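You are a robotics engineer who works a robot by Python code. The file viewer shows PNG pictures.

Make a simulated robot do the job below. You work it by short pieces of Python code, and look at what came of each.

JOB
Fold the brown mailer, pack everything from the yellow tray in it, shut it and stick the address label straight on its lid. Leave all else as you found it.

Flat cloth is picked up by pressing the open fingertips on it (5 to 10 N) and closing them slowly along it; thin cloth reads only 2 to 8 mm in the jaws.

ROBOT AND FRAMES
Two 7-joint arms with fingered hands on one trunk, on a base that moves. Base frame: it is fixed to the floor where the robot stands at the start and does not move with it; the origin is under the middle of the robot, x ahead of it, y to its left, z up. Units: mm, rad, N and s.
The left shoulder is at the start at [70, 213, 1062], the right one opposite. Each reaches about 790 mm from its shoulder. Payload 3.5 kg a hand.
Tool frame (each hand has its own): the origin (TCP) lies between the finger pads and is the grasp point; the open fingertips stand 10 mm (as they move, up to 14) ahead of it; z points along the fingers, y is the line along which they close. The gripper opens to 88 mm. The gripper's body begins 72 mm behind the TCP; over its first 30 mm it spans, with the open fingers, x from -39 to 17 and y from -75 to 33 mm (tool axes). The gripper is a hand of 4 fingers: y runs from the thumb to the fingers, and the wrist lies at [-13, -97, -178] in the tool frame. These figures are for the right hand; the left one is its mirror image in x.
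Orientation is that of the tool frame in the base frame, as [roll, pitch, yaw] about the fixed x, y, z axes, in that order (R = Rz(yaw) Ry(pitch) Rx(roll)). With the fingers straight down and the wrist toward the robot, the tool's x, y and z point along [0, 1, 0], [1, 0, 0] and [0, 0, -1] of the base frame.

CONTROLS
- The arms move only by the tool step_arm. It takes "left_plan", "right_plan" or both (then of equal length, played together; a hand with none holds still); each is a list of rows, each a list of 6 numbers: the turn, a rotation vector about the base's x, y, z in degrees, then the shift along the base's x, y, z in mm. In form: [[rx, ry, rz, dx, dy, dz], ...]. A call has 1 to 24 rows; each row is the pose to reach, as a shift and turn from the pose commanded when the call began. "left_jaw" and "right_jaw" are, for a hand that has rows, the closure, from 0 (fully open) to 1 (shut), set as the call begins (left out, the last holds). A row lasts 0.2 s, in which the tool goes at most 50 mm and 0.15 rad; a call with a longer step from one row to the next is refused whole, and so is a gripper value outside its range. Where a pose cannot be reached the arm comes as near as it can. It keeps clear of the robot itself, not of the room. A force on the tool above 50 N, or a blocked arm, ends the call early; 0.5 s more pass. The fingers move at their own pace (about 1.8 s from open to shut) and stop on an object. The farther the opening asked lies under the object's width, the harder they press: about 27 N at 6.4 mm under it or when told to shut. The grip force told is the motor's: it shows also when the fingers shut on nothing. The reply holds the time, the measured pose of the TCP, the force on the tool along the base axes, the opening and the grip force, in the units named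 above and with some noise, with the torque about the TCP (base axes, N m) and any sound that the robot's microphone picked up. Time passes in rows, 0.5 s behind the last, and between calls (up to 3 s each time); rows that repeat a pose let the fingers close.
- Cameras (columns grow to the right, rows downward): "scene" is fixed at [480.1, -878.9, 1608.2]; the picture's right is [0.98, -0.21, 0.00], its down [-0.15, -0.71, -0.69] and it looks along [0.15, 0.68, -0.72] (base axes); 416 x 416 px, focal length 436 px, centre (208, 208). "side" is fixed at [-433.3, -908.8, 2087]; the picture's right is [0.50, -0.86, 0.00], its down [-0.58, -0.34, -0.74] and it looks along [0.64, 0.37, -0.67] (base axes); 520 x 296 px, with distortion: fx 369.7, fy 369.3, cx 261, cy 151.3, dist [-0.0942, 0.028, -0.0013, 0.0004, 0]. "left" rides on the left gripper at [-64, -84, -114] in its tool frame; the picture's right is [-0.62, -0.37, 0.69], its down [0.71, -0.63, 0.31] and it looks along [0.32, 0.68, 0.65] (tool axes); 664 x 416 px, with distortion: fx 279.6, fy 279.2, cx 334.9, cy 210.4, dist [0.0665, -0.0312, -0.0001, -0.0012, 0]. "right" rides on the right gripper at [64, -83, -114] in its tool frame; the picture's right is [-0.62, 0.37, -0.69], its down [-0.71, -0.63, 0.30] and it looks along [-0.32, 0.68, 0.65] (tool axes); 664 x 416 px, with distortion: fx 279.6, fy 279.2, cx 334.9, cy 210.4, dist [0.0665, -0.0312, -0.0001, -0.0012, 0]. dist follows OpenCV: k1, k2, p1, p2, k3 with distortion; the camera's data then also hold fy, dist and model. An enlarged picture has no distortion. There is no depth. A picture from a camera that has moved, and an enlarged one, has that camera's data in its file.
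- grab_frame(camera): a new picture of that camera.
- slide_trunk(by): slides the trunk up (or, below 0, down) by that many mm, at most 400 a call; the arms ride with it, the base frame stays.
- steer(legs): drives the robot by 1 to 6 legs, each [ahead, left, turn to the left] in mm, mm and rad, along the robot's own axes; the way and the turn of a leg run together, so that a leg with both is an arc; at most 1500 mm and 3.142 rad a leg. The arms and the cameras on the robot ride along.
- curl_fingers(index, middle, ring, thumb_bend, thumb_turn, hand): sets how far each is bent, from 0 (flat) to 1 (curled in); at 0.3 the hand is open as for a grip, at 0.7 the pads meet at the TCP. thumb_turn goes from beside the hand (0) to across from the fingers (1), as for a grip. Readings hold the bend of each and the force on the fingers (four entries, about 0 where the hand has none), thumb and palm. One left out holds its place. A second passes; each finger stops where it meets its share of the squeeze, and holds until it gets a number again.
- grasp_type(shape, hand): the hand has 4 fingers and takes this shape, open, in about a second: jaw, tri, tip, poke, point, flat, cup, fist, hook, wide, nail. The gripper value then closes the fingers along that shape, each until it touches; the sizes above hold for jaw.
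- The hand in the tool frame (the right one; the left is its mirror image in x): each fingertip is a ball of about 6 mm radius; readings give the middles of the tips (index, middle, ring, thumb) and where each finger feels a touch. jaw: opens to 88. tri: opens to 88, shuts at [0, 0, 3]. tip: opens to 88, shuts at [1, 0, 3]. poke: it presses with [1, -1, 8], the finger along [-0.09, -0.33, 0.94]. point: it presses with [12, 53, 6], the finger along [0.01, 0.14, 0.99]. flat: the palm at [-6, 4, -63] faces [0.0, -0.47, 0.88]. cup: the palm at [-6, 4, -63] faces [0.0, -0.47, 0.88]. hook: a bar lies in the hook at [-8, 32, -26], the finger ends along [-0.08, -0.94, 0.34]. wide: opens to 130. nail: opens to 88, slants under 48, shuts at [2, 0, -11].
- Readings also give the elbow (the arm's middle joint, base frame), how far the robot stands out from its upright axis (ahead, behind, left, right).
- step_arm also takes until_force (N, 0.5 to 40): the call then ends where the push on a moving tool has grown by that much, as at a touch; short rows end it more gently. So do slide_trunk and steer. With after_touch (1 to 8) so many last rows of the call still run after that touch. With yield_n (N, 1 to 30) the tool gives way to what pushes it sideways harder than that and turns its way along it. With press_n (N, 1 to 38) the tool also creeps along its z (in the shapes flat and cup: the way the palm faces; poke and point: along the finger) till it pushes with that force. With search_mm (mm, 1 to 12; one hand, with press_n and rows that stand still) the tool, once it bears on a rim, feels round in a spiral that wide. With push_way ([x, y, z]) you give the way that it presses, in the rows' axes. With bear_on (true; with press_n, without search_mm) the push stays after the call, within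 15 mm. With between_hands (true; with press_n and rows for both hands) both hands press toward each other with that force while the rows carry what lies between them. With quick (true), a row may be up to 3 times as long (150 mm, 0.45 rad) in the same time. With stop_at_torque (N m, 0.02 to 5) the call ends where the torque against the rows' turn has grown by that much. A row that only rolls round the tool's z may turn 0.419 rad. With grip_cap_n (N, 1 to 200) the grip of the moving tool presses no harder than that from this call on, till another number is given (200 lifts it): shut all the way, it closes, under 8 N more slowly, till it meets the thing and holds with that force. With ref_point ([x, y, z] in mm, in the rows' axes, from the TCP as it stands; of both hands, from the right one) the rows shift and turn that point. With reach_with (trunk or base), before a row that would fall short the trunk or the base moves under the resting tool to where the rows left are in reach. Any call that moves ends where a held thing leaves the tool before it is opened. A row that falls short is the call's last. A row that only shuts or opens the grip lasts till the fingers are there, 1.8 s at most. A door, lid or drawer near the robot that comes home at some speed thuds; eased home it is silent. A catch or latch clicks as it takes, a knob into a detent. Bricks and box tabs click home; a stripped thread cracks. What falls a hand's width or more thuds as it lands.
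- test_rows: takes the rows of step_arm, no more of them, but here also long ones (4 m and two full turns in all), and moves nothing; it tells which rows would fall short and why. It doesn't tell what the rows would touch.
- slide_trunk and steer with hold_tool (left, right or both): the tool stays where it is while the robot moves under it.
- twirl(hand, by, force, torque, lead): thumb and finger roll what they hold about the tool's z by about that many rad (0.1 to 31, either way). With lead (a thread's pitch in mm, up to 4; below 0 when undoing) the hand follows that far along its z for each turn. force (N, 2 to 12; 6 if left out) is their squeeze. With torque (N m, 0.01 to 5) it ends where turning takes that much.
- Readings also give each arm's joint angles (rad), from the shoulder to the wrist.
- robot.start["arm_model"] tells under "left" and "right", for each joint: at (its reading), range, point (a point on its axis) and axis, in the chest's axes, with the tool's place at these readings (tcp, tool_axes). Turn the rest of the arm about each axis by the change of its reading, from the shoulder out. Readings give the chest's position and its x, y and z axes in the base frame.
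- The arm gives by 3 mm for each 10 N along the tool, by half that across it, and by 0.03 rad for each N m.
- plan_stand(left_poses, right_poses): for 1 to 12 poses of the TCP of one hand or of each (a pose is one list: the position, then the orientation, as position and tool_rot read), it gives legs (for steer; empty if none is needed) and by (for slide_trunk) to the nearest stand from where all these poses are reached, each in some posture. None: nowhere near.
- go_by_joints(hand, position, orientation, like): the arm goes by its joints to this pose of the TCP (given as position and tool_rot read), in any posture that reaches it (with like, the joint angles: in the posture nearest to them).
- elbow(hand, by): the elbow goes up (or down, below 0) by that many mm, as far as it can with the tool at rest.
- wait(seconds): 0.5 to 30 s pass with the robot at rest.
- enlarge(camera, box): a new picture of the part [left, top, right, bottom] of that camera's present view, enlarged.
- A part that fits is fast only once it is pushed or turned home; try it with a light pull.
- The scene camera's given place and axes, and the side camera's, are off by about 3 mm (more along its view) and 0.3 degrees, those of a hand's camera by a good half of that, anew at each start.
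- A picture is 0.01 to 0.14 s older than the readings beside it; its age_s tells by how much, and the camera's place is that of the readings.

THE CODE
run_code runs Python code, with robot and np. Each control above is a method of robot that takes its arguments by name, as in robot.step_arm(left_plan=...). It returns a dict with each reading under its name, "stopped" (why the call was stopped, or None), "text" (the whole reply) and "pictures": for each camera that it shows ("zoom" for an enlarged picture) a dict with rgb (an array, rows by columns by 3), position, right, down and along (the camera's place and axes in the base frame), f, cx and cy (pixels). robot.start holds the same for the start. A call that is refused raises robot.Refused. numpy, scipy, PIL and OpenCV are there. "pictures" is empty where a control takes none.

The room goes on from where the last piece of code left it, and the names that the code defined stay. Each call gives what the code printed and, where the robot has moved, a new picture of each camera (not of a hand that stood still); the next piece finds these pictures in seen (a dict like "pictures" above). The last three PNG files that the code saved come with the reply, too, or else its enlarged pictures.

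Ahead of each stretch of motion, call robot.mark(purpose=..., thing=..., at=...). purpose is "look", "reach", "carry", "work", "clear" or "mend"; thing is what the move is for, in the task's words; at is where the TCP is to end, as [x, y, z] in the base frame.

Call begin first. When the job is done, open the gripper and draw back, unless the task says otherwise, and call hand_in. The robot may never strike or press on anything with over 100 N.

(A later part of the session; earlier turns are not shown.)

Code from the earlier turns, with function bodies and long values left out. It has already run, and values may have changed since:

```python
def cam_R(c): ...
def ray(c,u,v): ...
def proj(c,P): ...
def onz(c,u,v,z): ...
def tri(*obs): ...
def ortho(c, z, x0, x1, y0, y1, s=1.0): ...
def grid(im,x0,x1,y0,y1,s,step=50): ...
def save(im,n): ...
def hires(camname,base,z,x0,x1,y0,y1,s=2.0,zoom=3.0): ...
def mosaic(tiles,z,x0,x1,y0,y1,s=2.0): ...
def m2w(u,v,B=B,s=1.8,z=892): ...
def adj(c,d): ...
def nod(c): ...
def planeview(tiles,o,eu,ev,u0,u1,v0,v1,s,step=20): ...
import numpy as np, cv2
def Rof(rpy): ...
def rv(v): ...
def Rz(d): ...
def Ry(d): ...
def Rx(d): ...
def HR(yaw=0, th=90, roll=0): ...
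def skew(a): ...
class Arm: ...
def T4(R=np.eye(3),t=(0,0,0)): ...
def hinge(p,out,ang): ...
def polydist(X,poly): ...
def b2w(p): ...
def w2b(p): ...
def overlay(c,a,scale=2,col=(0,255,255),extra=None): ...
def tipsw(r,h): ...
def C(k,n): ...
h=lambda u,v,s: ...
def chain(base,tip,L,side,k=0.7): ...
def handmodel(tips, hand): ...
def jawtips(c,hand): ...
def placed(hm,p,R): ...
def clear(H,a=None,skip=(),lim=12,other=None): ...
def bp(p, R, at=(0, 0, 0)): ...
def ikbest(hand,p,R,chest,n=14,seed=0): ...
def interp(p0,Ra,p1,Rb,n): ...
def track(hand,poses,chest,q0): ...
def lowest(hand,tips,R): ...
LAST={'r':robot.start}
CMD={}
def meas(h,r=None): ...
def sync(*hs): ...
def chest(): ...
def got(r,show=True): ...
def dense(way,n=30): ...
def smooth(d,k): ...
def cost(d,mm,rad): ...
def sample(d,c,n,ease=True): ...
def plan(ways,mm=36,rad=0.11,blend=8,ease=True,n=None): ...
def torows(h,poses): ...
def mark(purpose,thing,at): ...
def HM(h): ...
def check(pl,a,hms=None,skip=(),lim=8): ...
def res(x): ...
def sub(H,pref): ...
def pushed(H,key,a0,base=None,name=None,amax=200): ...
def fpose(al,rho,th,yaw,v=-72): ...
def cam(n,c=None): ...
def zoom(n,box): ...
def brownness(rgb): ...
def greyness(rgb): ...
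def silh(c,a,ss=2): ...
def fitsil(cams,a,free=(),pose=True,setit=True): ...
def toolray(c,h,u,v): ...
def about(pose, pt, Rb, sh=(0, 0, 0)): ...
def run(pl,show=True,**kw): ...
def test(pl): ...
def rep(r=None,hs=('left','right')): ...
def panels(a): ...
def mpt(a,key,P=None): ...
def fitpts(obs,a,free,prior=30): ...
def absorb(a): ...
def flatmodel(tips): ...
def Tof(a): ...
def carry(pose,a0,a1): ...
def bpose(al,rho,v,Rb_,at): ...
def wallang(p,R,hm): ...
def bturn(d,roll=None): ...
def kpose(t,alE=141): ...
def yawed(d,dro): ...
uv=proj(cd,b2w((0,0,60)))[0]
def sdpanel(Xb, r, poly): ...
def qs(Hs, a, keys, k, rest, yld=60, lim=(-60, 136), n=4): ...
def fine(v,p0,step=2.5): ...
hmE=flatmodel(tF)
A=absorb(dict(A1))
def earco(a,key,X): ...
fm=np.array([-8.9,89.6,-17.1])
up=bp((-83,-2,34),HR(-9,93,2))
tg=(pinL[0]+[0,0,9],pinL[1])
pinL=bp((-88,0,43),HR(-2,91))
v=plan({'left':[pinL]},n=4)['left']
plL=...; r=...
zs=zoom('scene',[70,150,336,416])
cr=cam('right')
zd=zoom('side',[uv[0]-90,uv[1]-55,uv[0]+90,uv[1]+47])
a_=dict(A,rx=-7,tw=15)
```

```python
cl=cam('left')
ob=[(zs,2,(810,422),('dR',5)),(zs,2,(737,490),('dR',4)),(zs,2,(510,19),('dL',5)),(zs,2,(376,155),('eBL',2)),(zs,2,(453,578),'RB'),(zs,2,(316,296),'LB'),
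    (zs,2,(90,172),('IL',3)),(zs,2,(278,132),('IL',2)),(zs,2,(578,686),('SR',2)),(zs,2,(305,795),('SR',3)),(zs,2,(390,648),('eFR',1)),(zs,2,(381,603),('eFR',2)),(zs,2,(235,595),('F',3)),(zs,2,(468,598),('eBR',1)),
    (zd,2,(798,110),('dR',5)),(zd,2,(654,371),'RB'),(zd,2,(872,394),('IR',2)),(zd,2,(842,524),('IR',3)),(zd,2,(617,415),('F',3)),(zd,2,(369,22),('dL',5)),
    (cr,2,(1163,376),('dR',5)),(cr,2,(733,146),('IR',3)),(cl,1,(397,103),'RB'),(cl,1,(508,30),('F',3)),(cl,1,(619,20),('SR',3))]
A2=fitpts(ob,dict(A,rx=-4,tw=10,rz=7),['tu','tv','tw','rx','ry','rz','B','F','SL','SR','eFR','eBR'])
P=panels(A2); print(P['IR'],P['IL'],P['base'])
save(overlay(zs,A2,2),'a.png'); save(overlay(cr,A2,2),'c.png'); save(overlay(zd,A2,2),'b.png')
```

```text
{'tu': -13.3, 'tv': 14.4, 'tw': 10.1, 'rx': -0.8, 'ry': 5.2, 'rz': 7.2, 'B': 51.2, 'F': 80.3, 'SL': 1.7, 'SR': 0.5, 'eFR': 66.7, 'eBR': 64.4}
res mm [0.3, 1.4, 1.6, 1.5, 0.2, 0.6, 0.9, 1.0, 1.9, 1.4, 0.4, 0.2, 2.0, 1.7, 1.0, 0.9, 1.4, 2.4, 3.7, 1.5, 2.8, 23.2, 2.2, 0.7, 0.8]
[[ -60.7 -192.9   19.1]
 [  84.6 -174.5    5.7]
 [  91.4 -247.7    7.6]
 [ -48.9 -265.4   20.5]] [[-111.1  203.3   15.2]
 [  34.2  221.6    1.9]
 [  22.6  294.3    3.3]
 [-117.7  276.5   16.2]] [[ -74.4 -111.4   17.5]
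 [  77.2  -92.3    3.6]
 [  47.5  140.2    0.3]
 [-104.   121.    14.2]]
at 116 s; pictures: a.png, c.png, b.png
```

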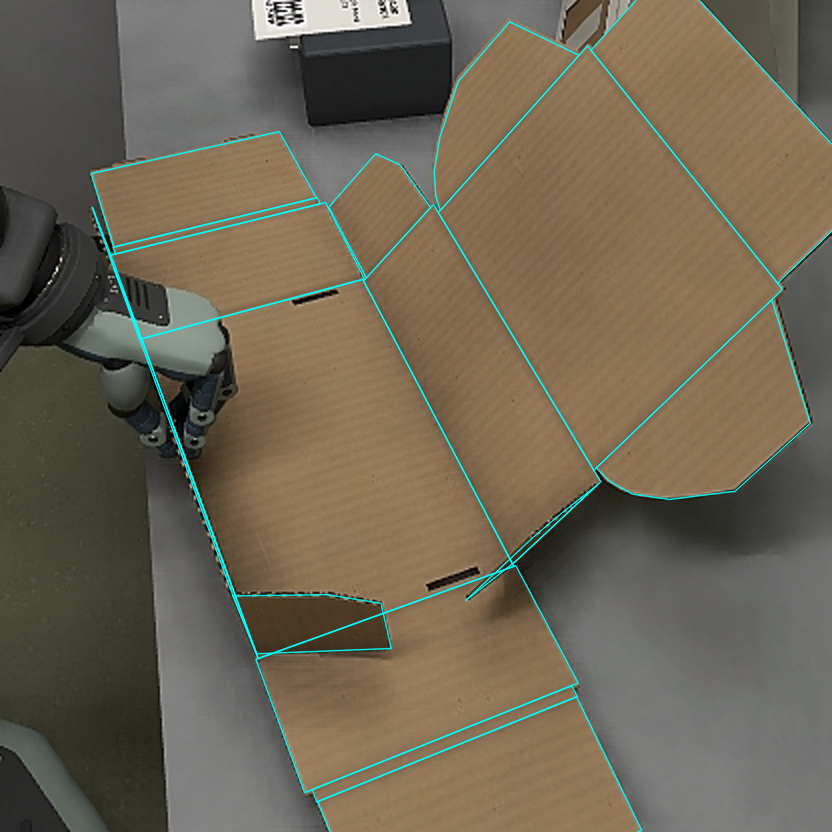

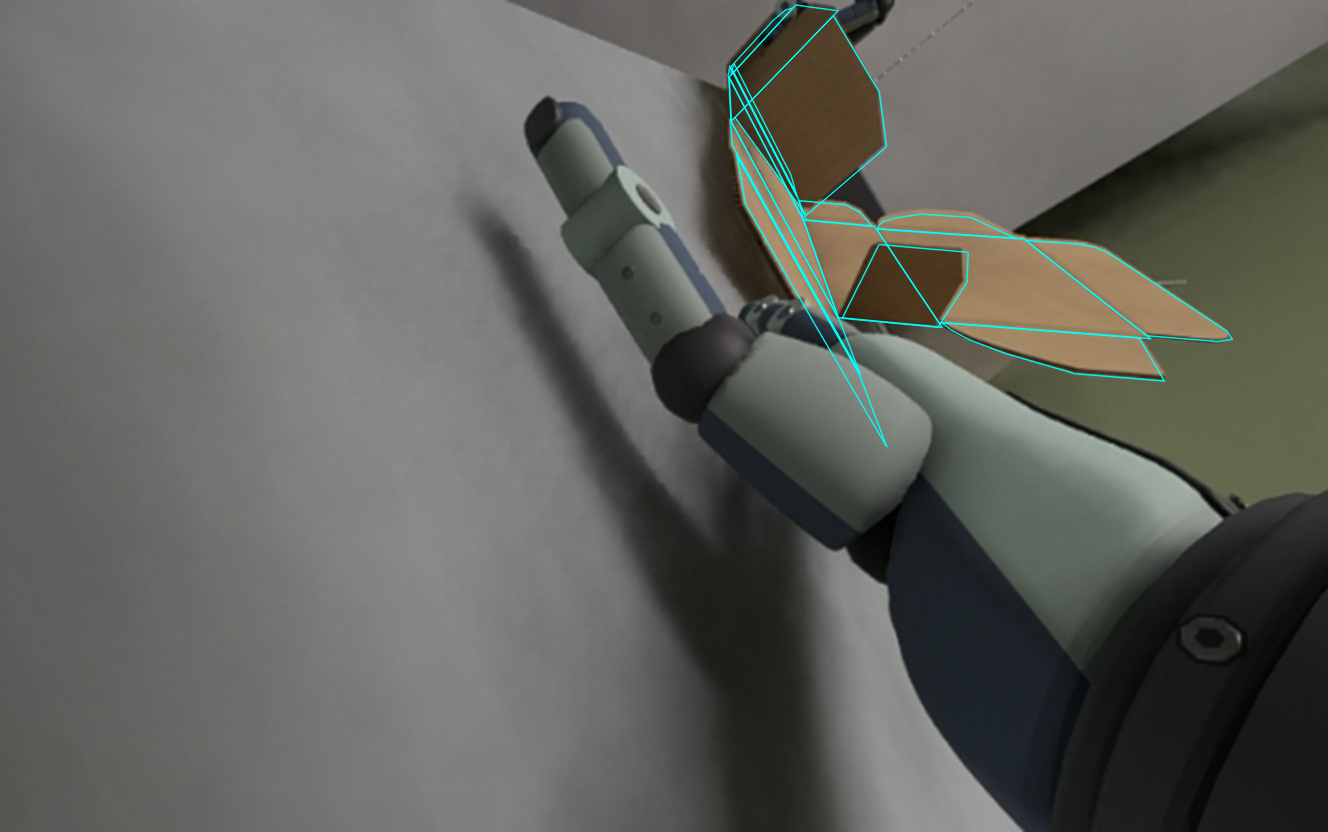

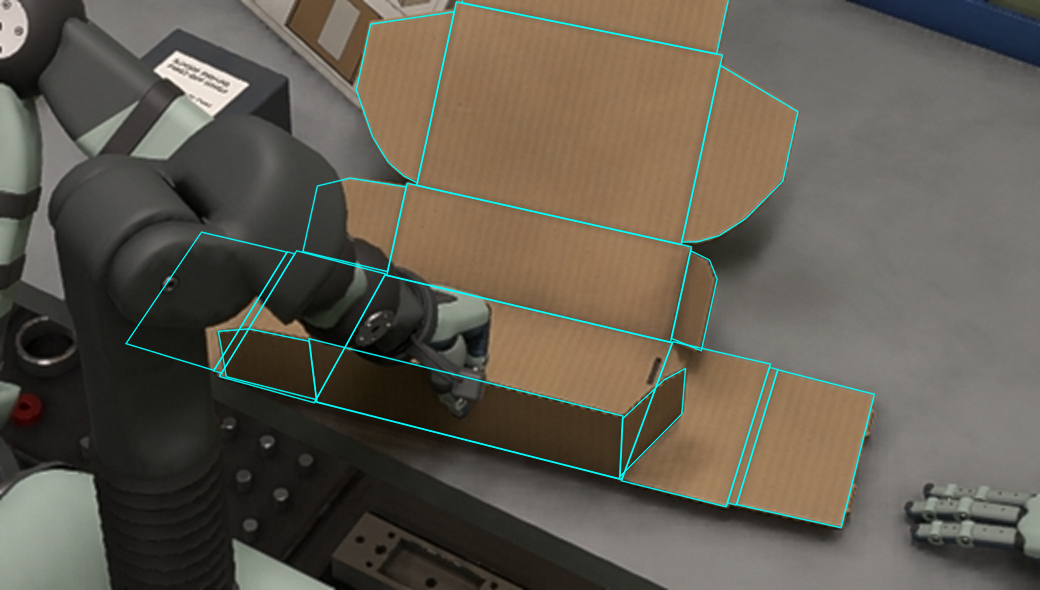

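```python
def envclear(a):
    X=np.vstack([np.linspace(p[i],p[(i+1)%len(p)],10) for p in panels(a).values() for i in range(len(p))]); W=b2w(X)
    return clear((W,np.ones(len(W)),np.array([k for k,p in panels(a).items() for i in range(len(p)*10)])),None,('table',),80)
print(envclear(A2)); print(envclear(dict(A2,tu=-10,tv=-5,tw=22,rx=-5,ry=8,rz=0)))
c_=w2b(CMD['left'][0]); tl2=about(CMD['left'],c_,Rz(-7)@Rx(-8),(2,-8,14)); print(w2b(tl2[0]))
plL=plan({'left':[tl2]},n=5)
mark('work','mailer, tilted to free the right side panel',tl2[0])
if test(plL): r=run(plL)
zs=zoom('scene',[70,150,336,416]); cr=cam('right'); zd=zoom('side',[uv[0]-90,uv[1]-55,uv[0]+90,uv[1]+47])
a_=dict(A2,tu=-10,tv=3,tw=20,rx=-5,ry=8,rz=0)
save(overlay(zs,a_,2),'a.png'); save(overlay(cr,a_,2),'c.png'); save(overlay(zd,a_,2),'b.png')
```

```text
{'disp': ('IL', 14.8), 'label': ('IL', 69.9), 'card': ('tuck', 59.9)}
{'disp': ('IL', 21.3), 'card': ('dL', 54.7)}
[-86.   -0.9  75.9]
test: every row is in reach
t 117.4 stopped: None | []
  left box [-88.1  -1.3  75.6] rpy [-179.5   15.9   84.9] F [-0.6 -0.2  0.2] w 0.3 ff [18.1, 5.4, 2.1, 0.0, 25.4, 0.1] q [2.46, 0.4, 1.16, 2.32, 0.93, 0.11, 0.36]
  right box [ -10.6 -385.9  -32.4] rpy [ 164.1   -0.1 -175.6] F [-1.1  0.2 -0.6] w 88.2 ff [0.1, 0.0, 0.1, 0.0, 0.0, 0.0] q [1.85, 0.86, 0.53, 0.89, -0.3, -1.54, -1.84]
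at 117 s; pictures: scene, left, side, a.png, c.png, b.png
```

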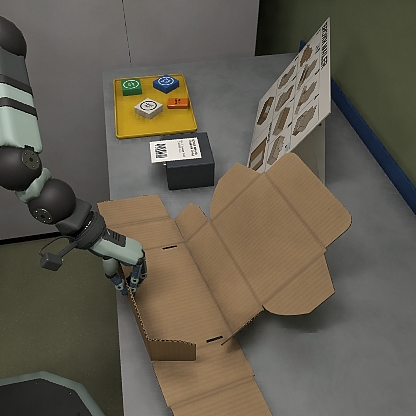

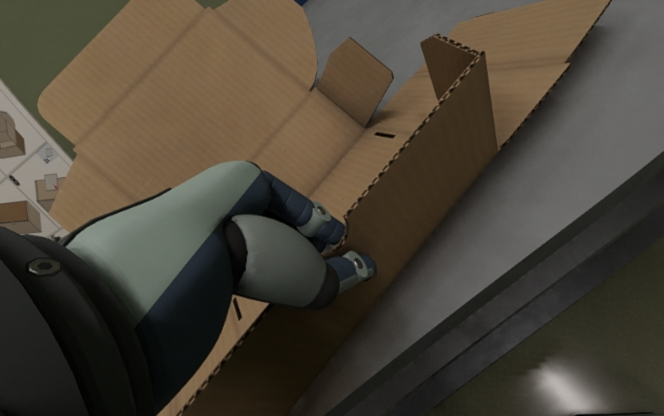

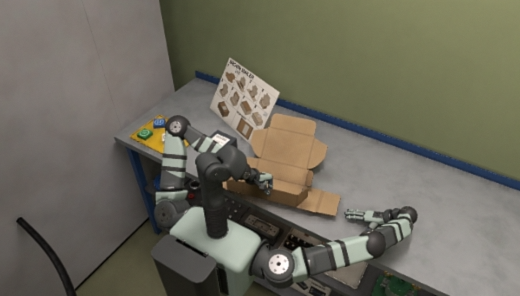

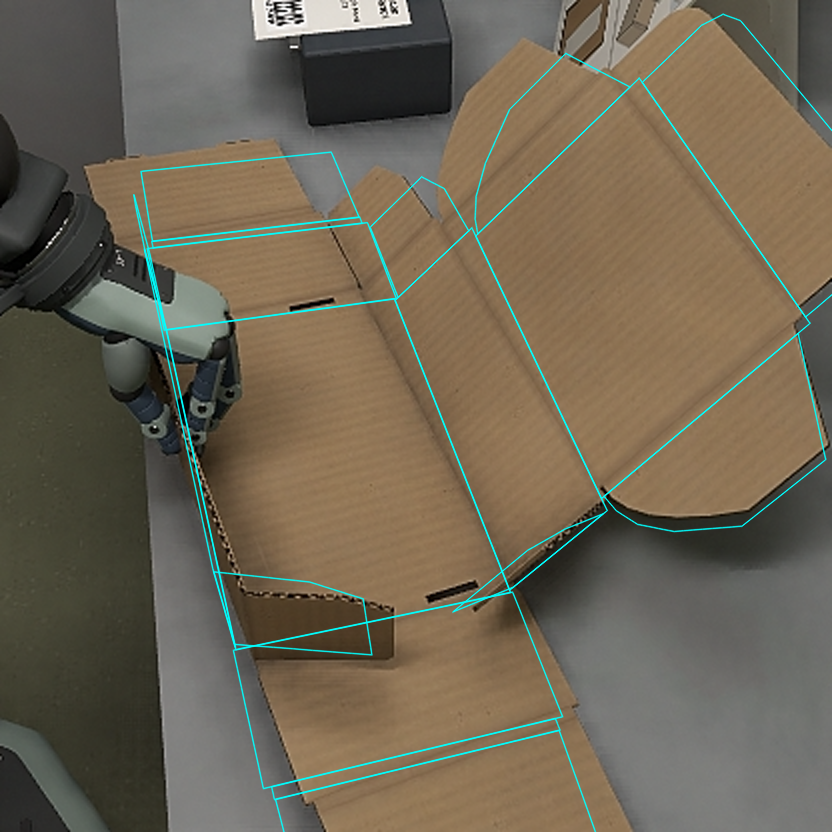

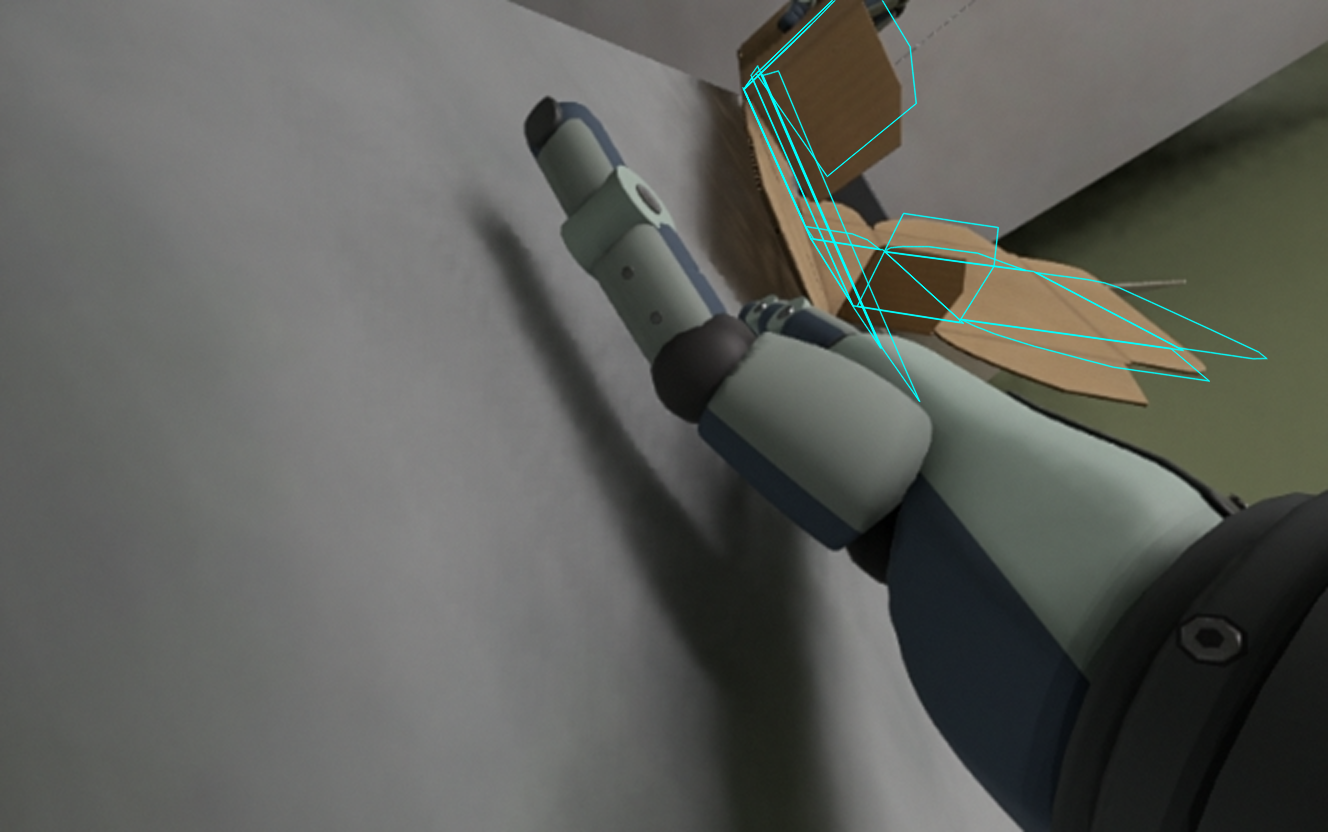

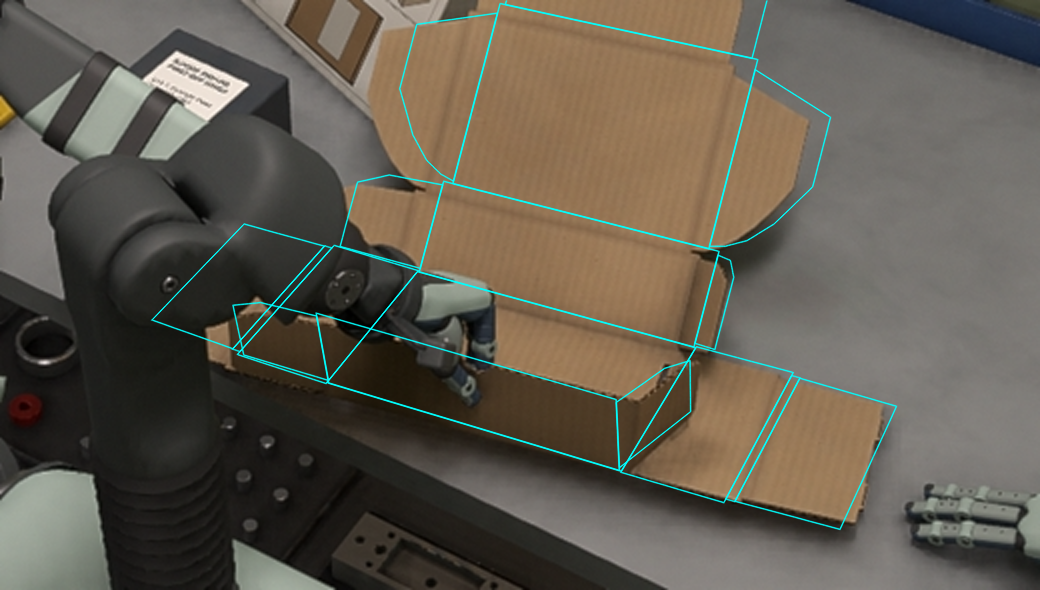

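```python
cl=cam('left')
ob=[(zs,2,(829,444),('dR',5)),(zs,2,(752,510),('dR',4)),(zs,2,(523,38),('dL',5)),(zs,2,(378,167),('eBL',2)),(zs,2,(452,591),'RB'),(zs,2,(312,304),'LB'),
    (zs,2,(84,166),('IL',3)),(zs,2,(276,141),('IL',2)),(zs,2,(578,704),('SR',2)),(zs,2,(306,803),('SR',3)),(zs,2,(393,657),('eFR',1)),(zs,2,(392,609),('eFR',2)),(zs,2,(245,593),('F',3)),(zs,2,(475,608),('eBR',1)),
    (zd,2,(808,120),('dR',5)),(zd,2,(882,405),('IR',2)),(zd,2,(856,523),('IR',3)),(zd,2,(634,401),('F',3)),(zd,2,(380,33),('dL',5)),
    (cr,2,(1146,404),('dR',5)),(cl,1,(385,135),'RB'),(cl,1,(484,52),('F',3)),(cl,1,(570,63),('SR',3))]
A3=fitpts(ob,dict(A2,rx=-1,tw=16,ry=10),['tu','tv','tw','rx','ry','rz','B','F','SL','SR','eFR','eBR'])
P=panels(A3); print(P['IR'],P['IL'],P['base'],envclear(A3))
save(overlay(cr,A3,2,extra=tipsw(LAST['r'],'right')),'c.png')
print(w2b(tipsw(LAST['r'],'left')))
```

```text
{'tu': -15.7, 'tv': 5.8, 'tw': 16.5, 'rx': -0.6, 'ry': 11.1, 'rz': 7.5, 'B': 51.6, 'F': 78.9, 'SL': 2.0, 'SR': -0.8, 'eFR': 66.0, 'eBR': 65.0}
res mm [0.8, 2.0, 2.4, 1.2, 0.8, 0.6, 1.3, 1.5, 1.4, 0.7, 0.8, 0.2, 1.4, 1.5, 0.7, 0.7, 1.2, 2.6, 1.8, 2.9, 2.3, 0.7, 0.9]
[[ -61.2 -201.6   30.4]
 [  81.8 -182.8    2.1]
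 [  88.9 -256.     2.3]
 [ -49.2 -274.2   29.7]] [[-113.3  194.3   30.2]
 [  29.7  213.2    1.9]
 [  18.   285.7    4.2]
 [-120.2  267.5   31.5]] [[ -75.  -120.2   31.3]
 [  74.2 -100.6    1.8]
 [  43.2  131.7   -0.6]
 [-106.1  112.1   28.9]] {'disp': ('IL', 20.7), 'label': ('IL', 70.0), 'card': ('tuck', 44.7)}
[[-85.2  -8.1  72.6]
 [-85.9   6.7  71.3]
 [-87.7  20.2  70.8]
 [-94.3  -3.2  74.3]]
at 117 s; pictures: c.png
```

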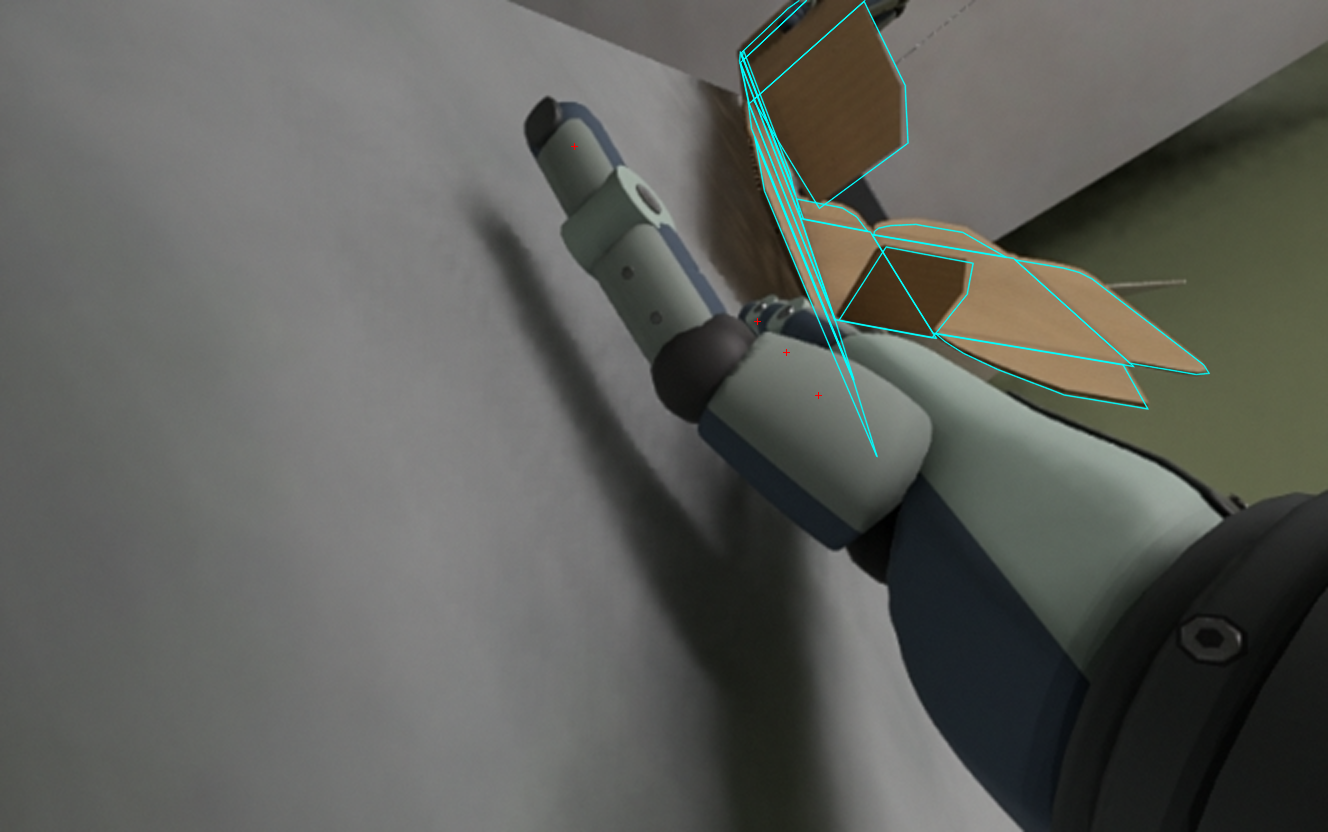

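```python
A3=absorb(dict(A3)); print(A3)
RU=HR(90,69)
print(w2b(tipsw(LAST['r'],'right')))
wR=[bp((-42,-294,10),RU,fm),bp((-42,-262,10),RU,fm),bp((-42,-242,15),RU,fm)]
plR=plan({'right':wR},mm=12,rad=0.06,blend=6)
for q in plR['right']: print(w2b(q[0]+q[1]@fm).round(0), clear(placed(hmE,*q),A3,(),6))
mark('reach','right side panel of the mailer',wR[-1][0])
if test(plR):
    r=run(plR); print(w2b(tipsw(r,'right')),r.get('right_touch'))
zs=zoom('scene',[70,150,336,416]); cr=cam('right'); zd=zoom('side',[uv[0]-90,uv[1]-55,uv[0]+90,uv[1]+47])
save(overlay(zs,A3,2),'a.png'); save(overlay(cr,A3,2),'c.png'); save(overlay(zd,A3,2),'b.png')
```

```text
BOX {'c': array([ 513.3, -427.3,  881. ]), 'yaw': np.float64(11.568723910351814)}
{'F': 78.9, 'B': 51.6, 'eBR': 65.0, 'lid': 1, 'dR': 2, 'eFR': 66.0, 'rx': -0.6, 'tw': 16.5, 'ry': 11.1, 'SL': 2.0, 'SR': -0.8}
[[ -46.6 -316.     8.8]
 [ -27.1 -310.4    8.7]
 [  -9.5 -318.7   10.1]
 [-124.9 -384.4   20.2]]
[ -33. -304.   12.] {}
[ -37. -299.   11.] {'table': ('thumb2', 3.7)}
[ -42. -290.   10.] {'table': ('thumb2', 0.3)}
[ -42. -275.   10.] {'table': ('thumb2', 0.2)}
[ -42. -262.   10.] {'IR': ('ring3', 0.2), 'table': ('thumb2', 0.6)}
[ -42. -251.   13.] {'IR': ('index2', -5.8), 'table': ('thumb2', 3.0)}
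[ -42. -242.   15.] {'IR': ('middle2', -8.1), 'table': ('thumb2', 5.2)}
test: every row is in reach
t 120.0 stopped: None | []
  left box [-71.7   1.8  76.2] rpy [-179.5   15.9   85. ] F [ 0.2  0.3 -0.1] w 0.3 ff [19.7, 5.4, 1.3, 0.0, 26.5, 0.0] q [2.46, 0.4, 1.16, 2.32, 0.93, 0.11, 0.36]
  right box [ -50.5 -321.8  -35.6] rpy [ 158.8   -0.3 -168. ] F [ 0.  -0.4 -0.2] w 88.2 ff [0.1, 0.1, 0.1, 0.1, 0.0, 0.0] q [1.87, 0.84, 0.54, 1.08, -0.35, -1.48, -1.83]
[[ -60.5 -253.6   12.1]
 [ -41.7 -244.    11.8]
 [ -23.3 -251.6   13.5]
 [-129.1 -332.5   16.5]] None
at 120 s; pictures: scene, right, side, a.png, c.png, b.png
```

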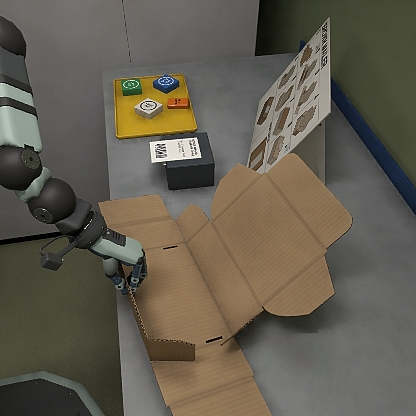

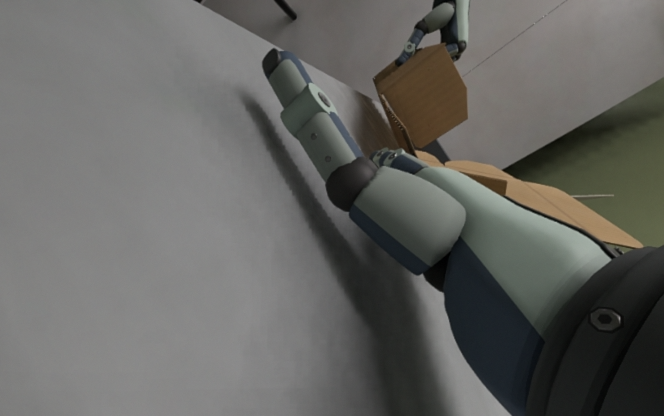

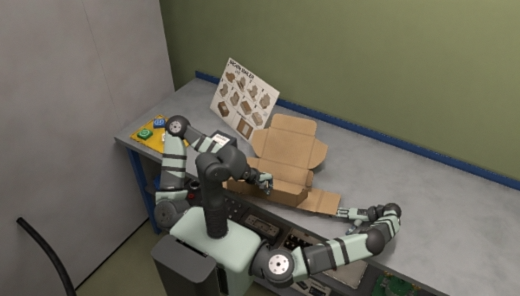

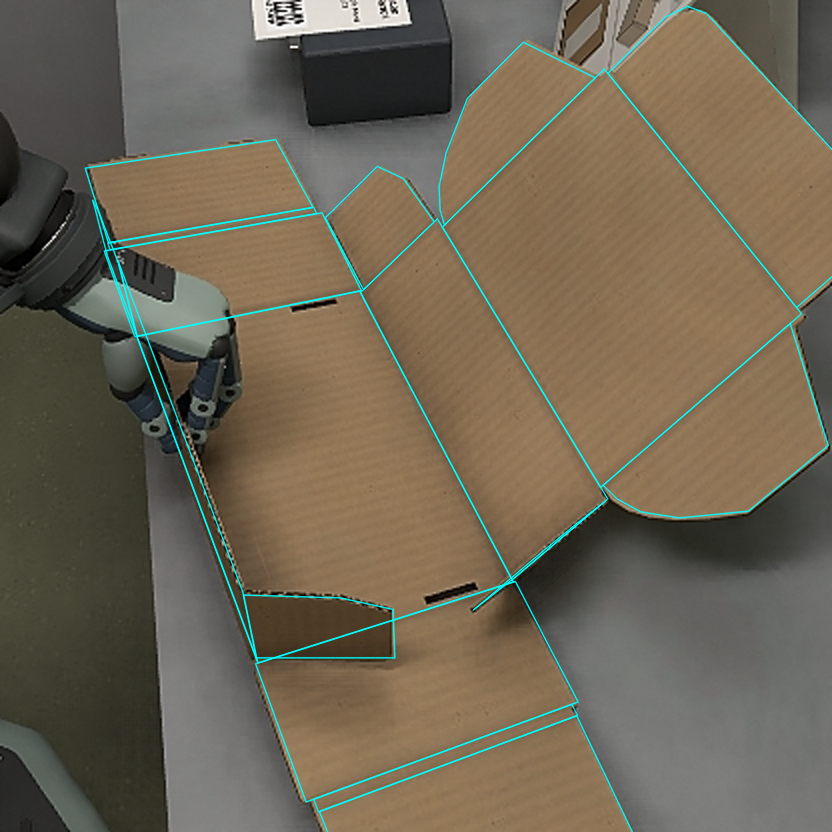

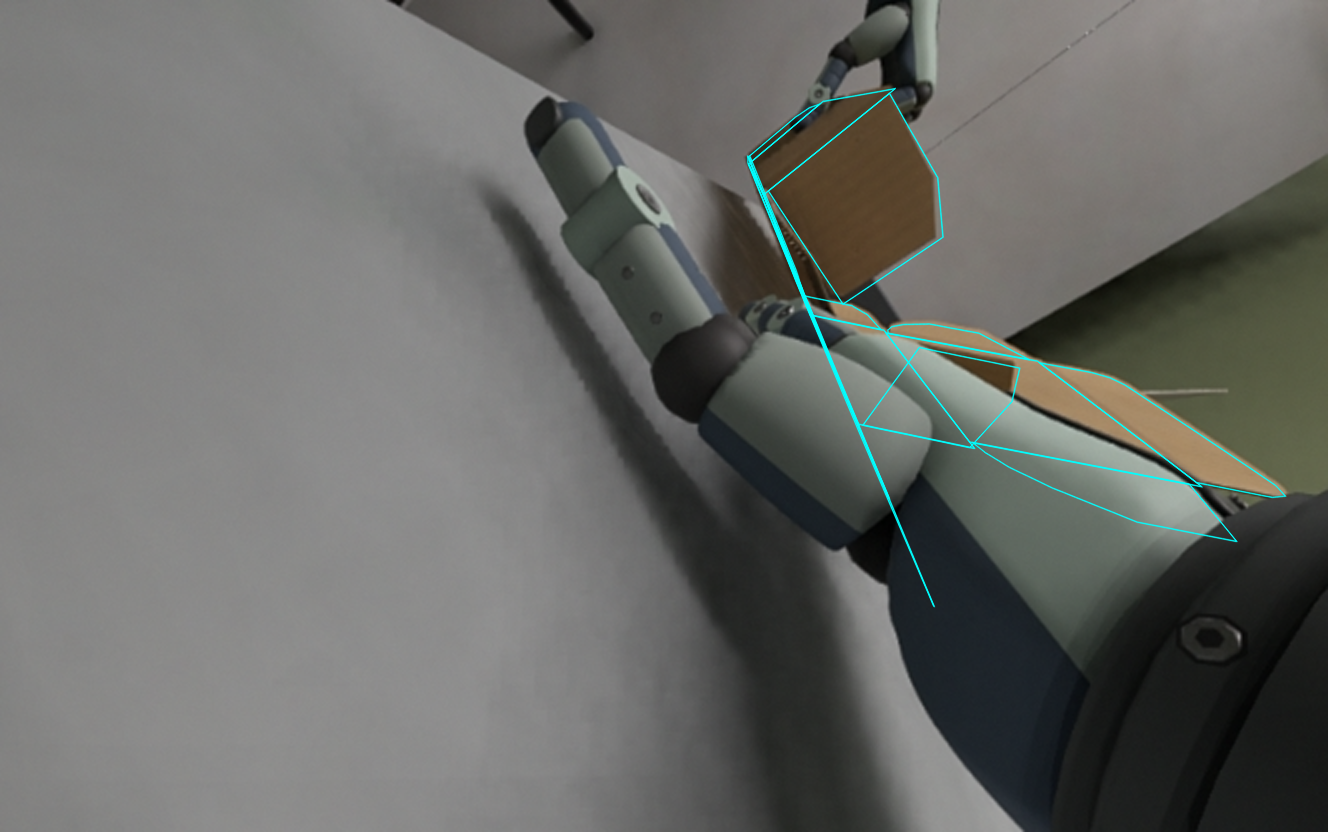

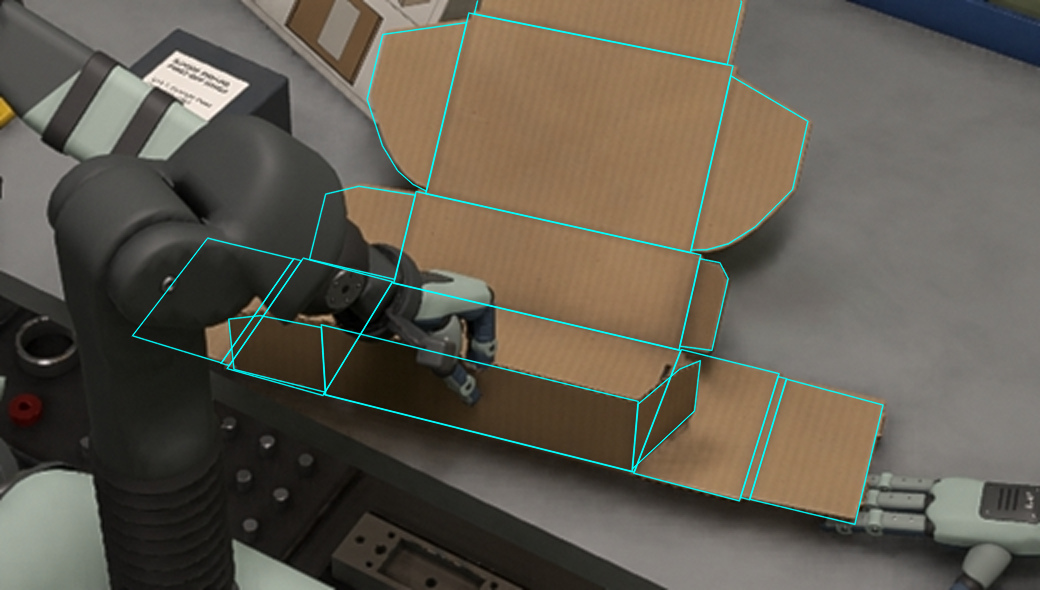

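```python
tmL=np.array([9.3,50,3.])
print(w2b(CMD['left'][0]))
low=bp((-78,3,51),HR(-16,92,0))
plL=plan({'left':[low]},n=5)
mark('carry','mailer, set flat again',low[0])
if test(plL): r=run(plL)
preP=bp((-31,10,22),HR(-19,93,2),tmL)
print(w2b(preP[0]))
zs=zoom('scene',[70,150,336,416]); cr=cam('right'); zd=zoom('side',[uv[0]-90,uv[1]-55,uv[0]+90,uv[1]+47])
a_=dict(A3,tw=8,ry=0,rx=-2,SR=3,SL=1)
save(overlay(zs,a_,2),'a.png'); save(overlay(cr,a_,2),'c.png'); save(overlay(zd,a_,2),'b.png')
```

```text
[-70.6   2.6  75.9]
test: every row is in reach
t 122.2 stopped: None | []
  left box [-80.7   2.3  49. ] rpy [-177.8    0.3   85.4] F [0.1 1.  0.9] w 0.3 ff [21.9, 3.0, 1.7, 0.0, 26.4, 0.1] q [2.49, 0.13, 1.15, 2.23, 1.05, -0.0, 0.41]
  right box [ -50.4 -321.9  -35.4] rpy [ 158.8   -0.2 -168. ] F [ 0.  -1.4 -0.1] w 88.1 ff [0.0, 0.4, 0.1, 0.0, 0.0, 0.0] q [1.87, 0.84, 0.54, 1.08, -0.35, -1.48, -1.83]
[-81.2  17.2  27.3]
at 123 s; pictures: scene, left, side, a.png, c.png, b.png
```

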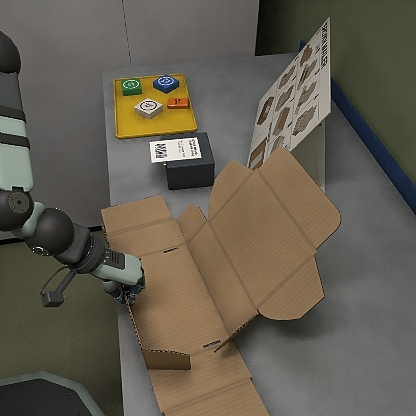

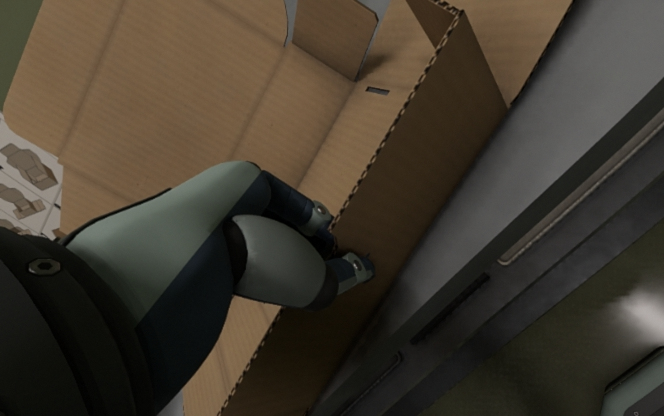

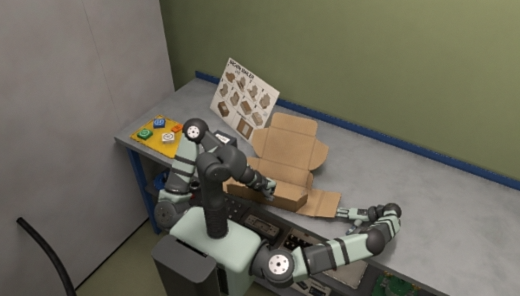

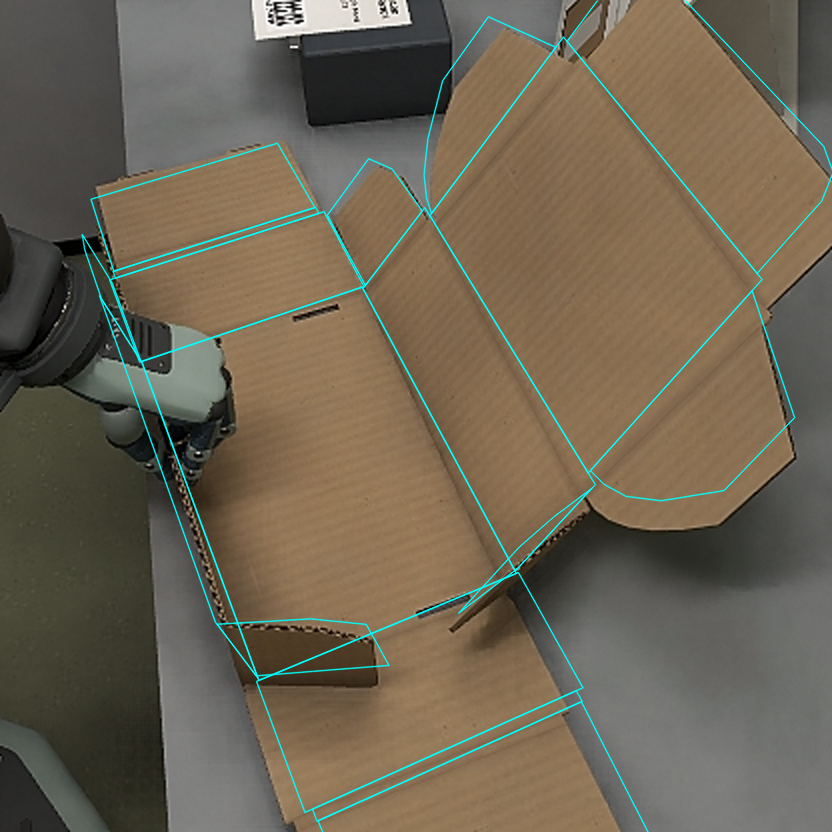

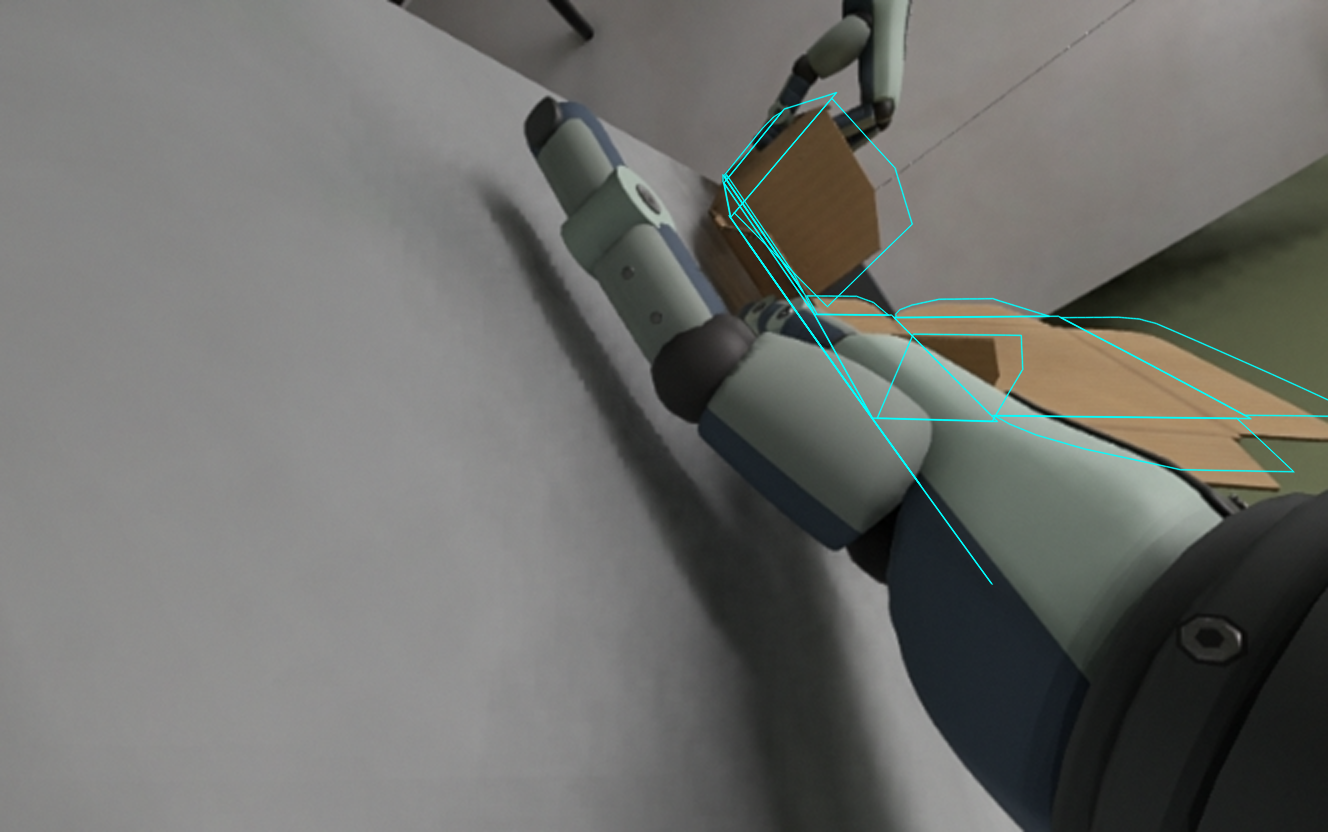

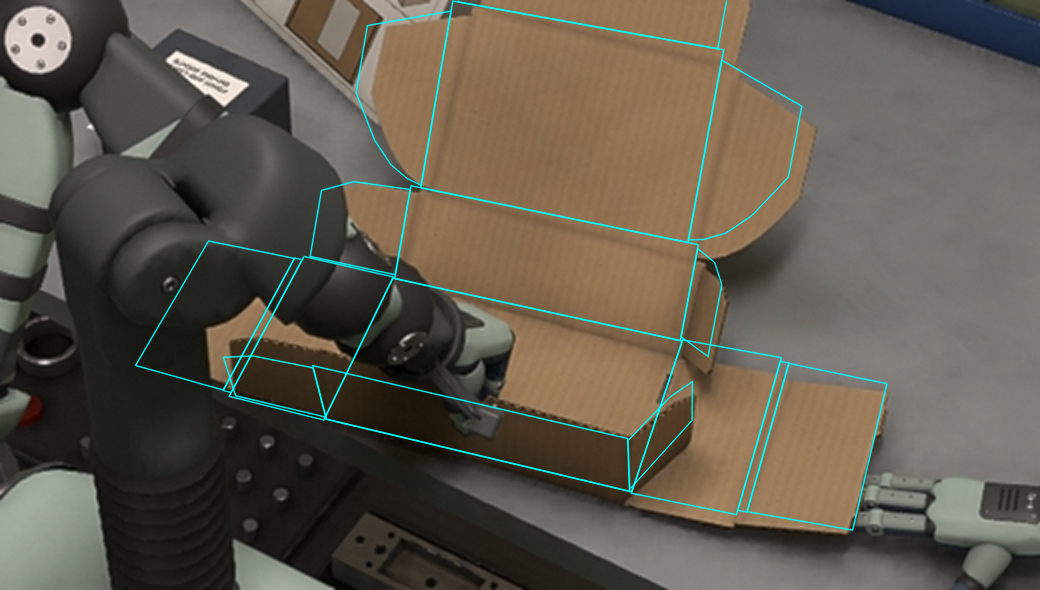

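```python
preP=bp((-33,6,17),HR(-19,93,2),tmL)
v=plan({'left':[preP]},n=7)['left']; plL={'left':[CMD['left']]*3+v}
mark('work','mailer base, held down',preP[0])
if test(plL):
    r=run(plL,left_jaw=0.0)
    print(r['left_fingertips'])
```

```text
test: every row is in reach
t 129.9 stopped: None | []
  left box [-83.7  13.8  21.4] rpy [-176.8   -1.9   82.3] F [ 0.2  0.4 -0.3] w 82.0 ff [0.0, 0.2, 0.0, 0.0, 0.1, 0.1] q [2.44, 0.12, 1.11, 2.27, 1.03, 0.08, 0.38]
  right box [ -50.2 -321.8  -35.6] rpy [ 159.1   -0.2 -168. ] F [ 0.2 -0.9  0.3] w 88.9 ff [0.1, 0.3, 0.1, 0.0, 0.1, 0.0] q [1.87, 0.84, 0.54, 1.08, -0.35, -1.48, -1.83]
[[-5.5, 48.5, 2.8], [8.6, 50.1, 3.8], [23.4, 50.3, -0.8], [0.1, -49.7, 1.0]]
at 130 s; pictures: scene, left, side
```

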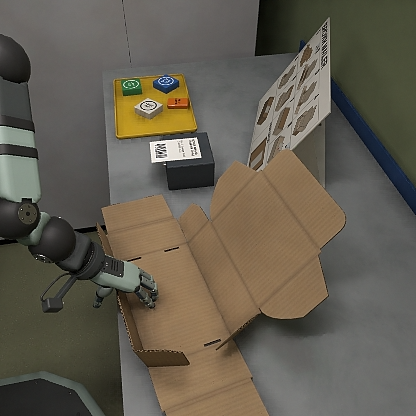

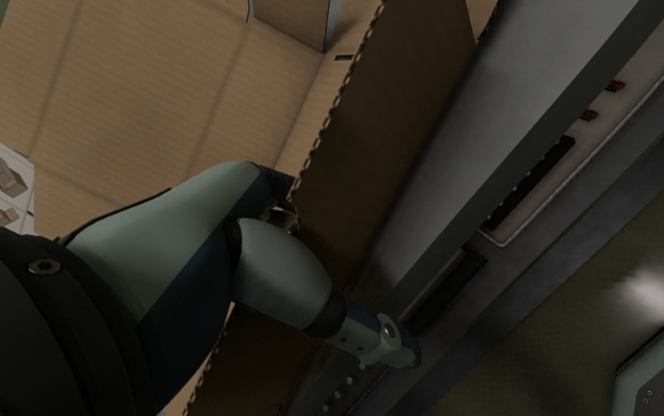

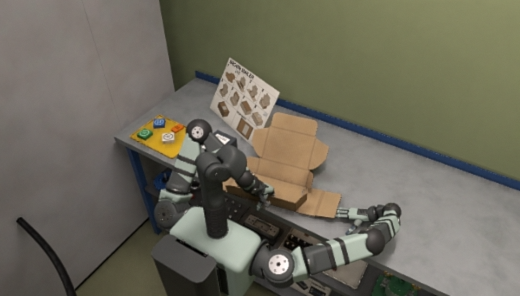

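```python
got(robot.step_arm(left_plan=[[0]*6]*5,press_n=28,bear_on=True,push_way=[0,0,-1])); sync('left')
r=LAST['r']; print(w2b(tipsw(r,'left')),w2b(tipsw(r,'right')))
zs=zoom('scene',[70,150,336,416]); cr=cam('right'); zd=zoom('side',[uv[0]-90,uv[1]-55,uv[0]+90,uv[1]+47])
a_={'F':72,'B':49,'eBR':65,'eFR':66,'SR':9,'lid':1,'dR':2,'rz':-2,'tv':-3}
save(overlay(zs,a_,2),'a.png'); save(overlay(cr,a_,2),'c.png'); save(overlay(zd,a_,2),'b.png')
```

```text
t 133.5 stopped: None | []
  left box [-83.   12.2  10.7] rpy [-179.7   -2.    82.7] F [-3.7  1.5 24.5] w 79.6 ff [1.0, 23.8, 0.0, 0.0, 0.0, 0.1] q [2.42, 0.07, 1.08, 2.29, 1.03, 0.17, 0.43]
  right box [ -51.3 -322.3  -36. ] rpy [ 159.1   -0.2 -168. ] F [ 0.4 -0.5 -0.1] w 88.9 ff [0.0, 0.5, 0.0, 0.1, 0.0, 0.0] q [1.86, 0.84, 0.55, 1.07, -0.34, -1.48, -1.83]
[[ -40.1   -7.8    7.6]
 [ -33.7    6.1    9.5]
 [ -27.8   18.    12. ]
 [-130.    28.4   10. ]] [[ -61.5 -253.3   12.5]
 [ -42.4 -245.4   11.5]
 [ -24.6 -252.6   11.1]
 [-130.  -332.7   16. ]]
at 134 s; pictures: scene, left, side, a.png, c.png, b.png
```

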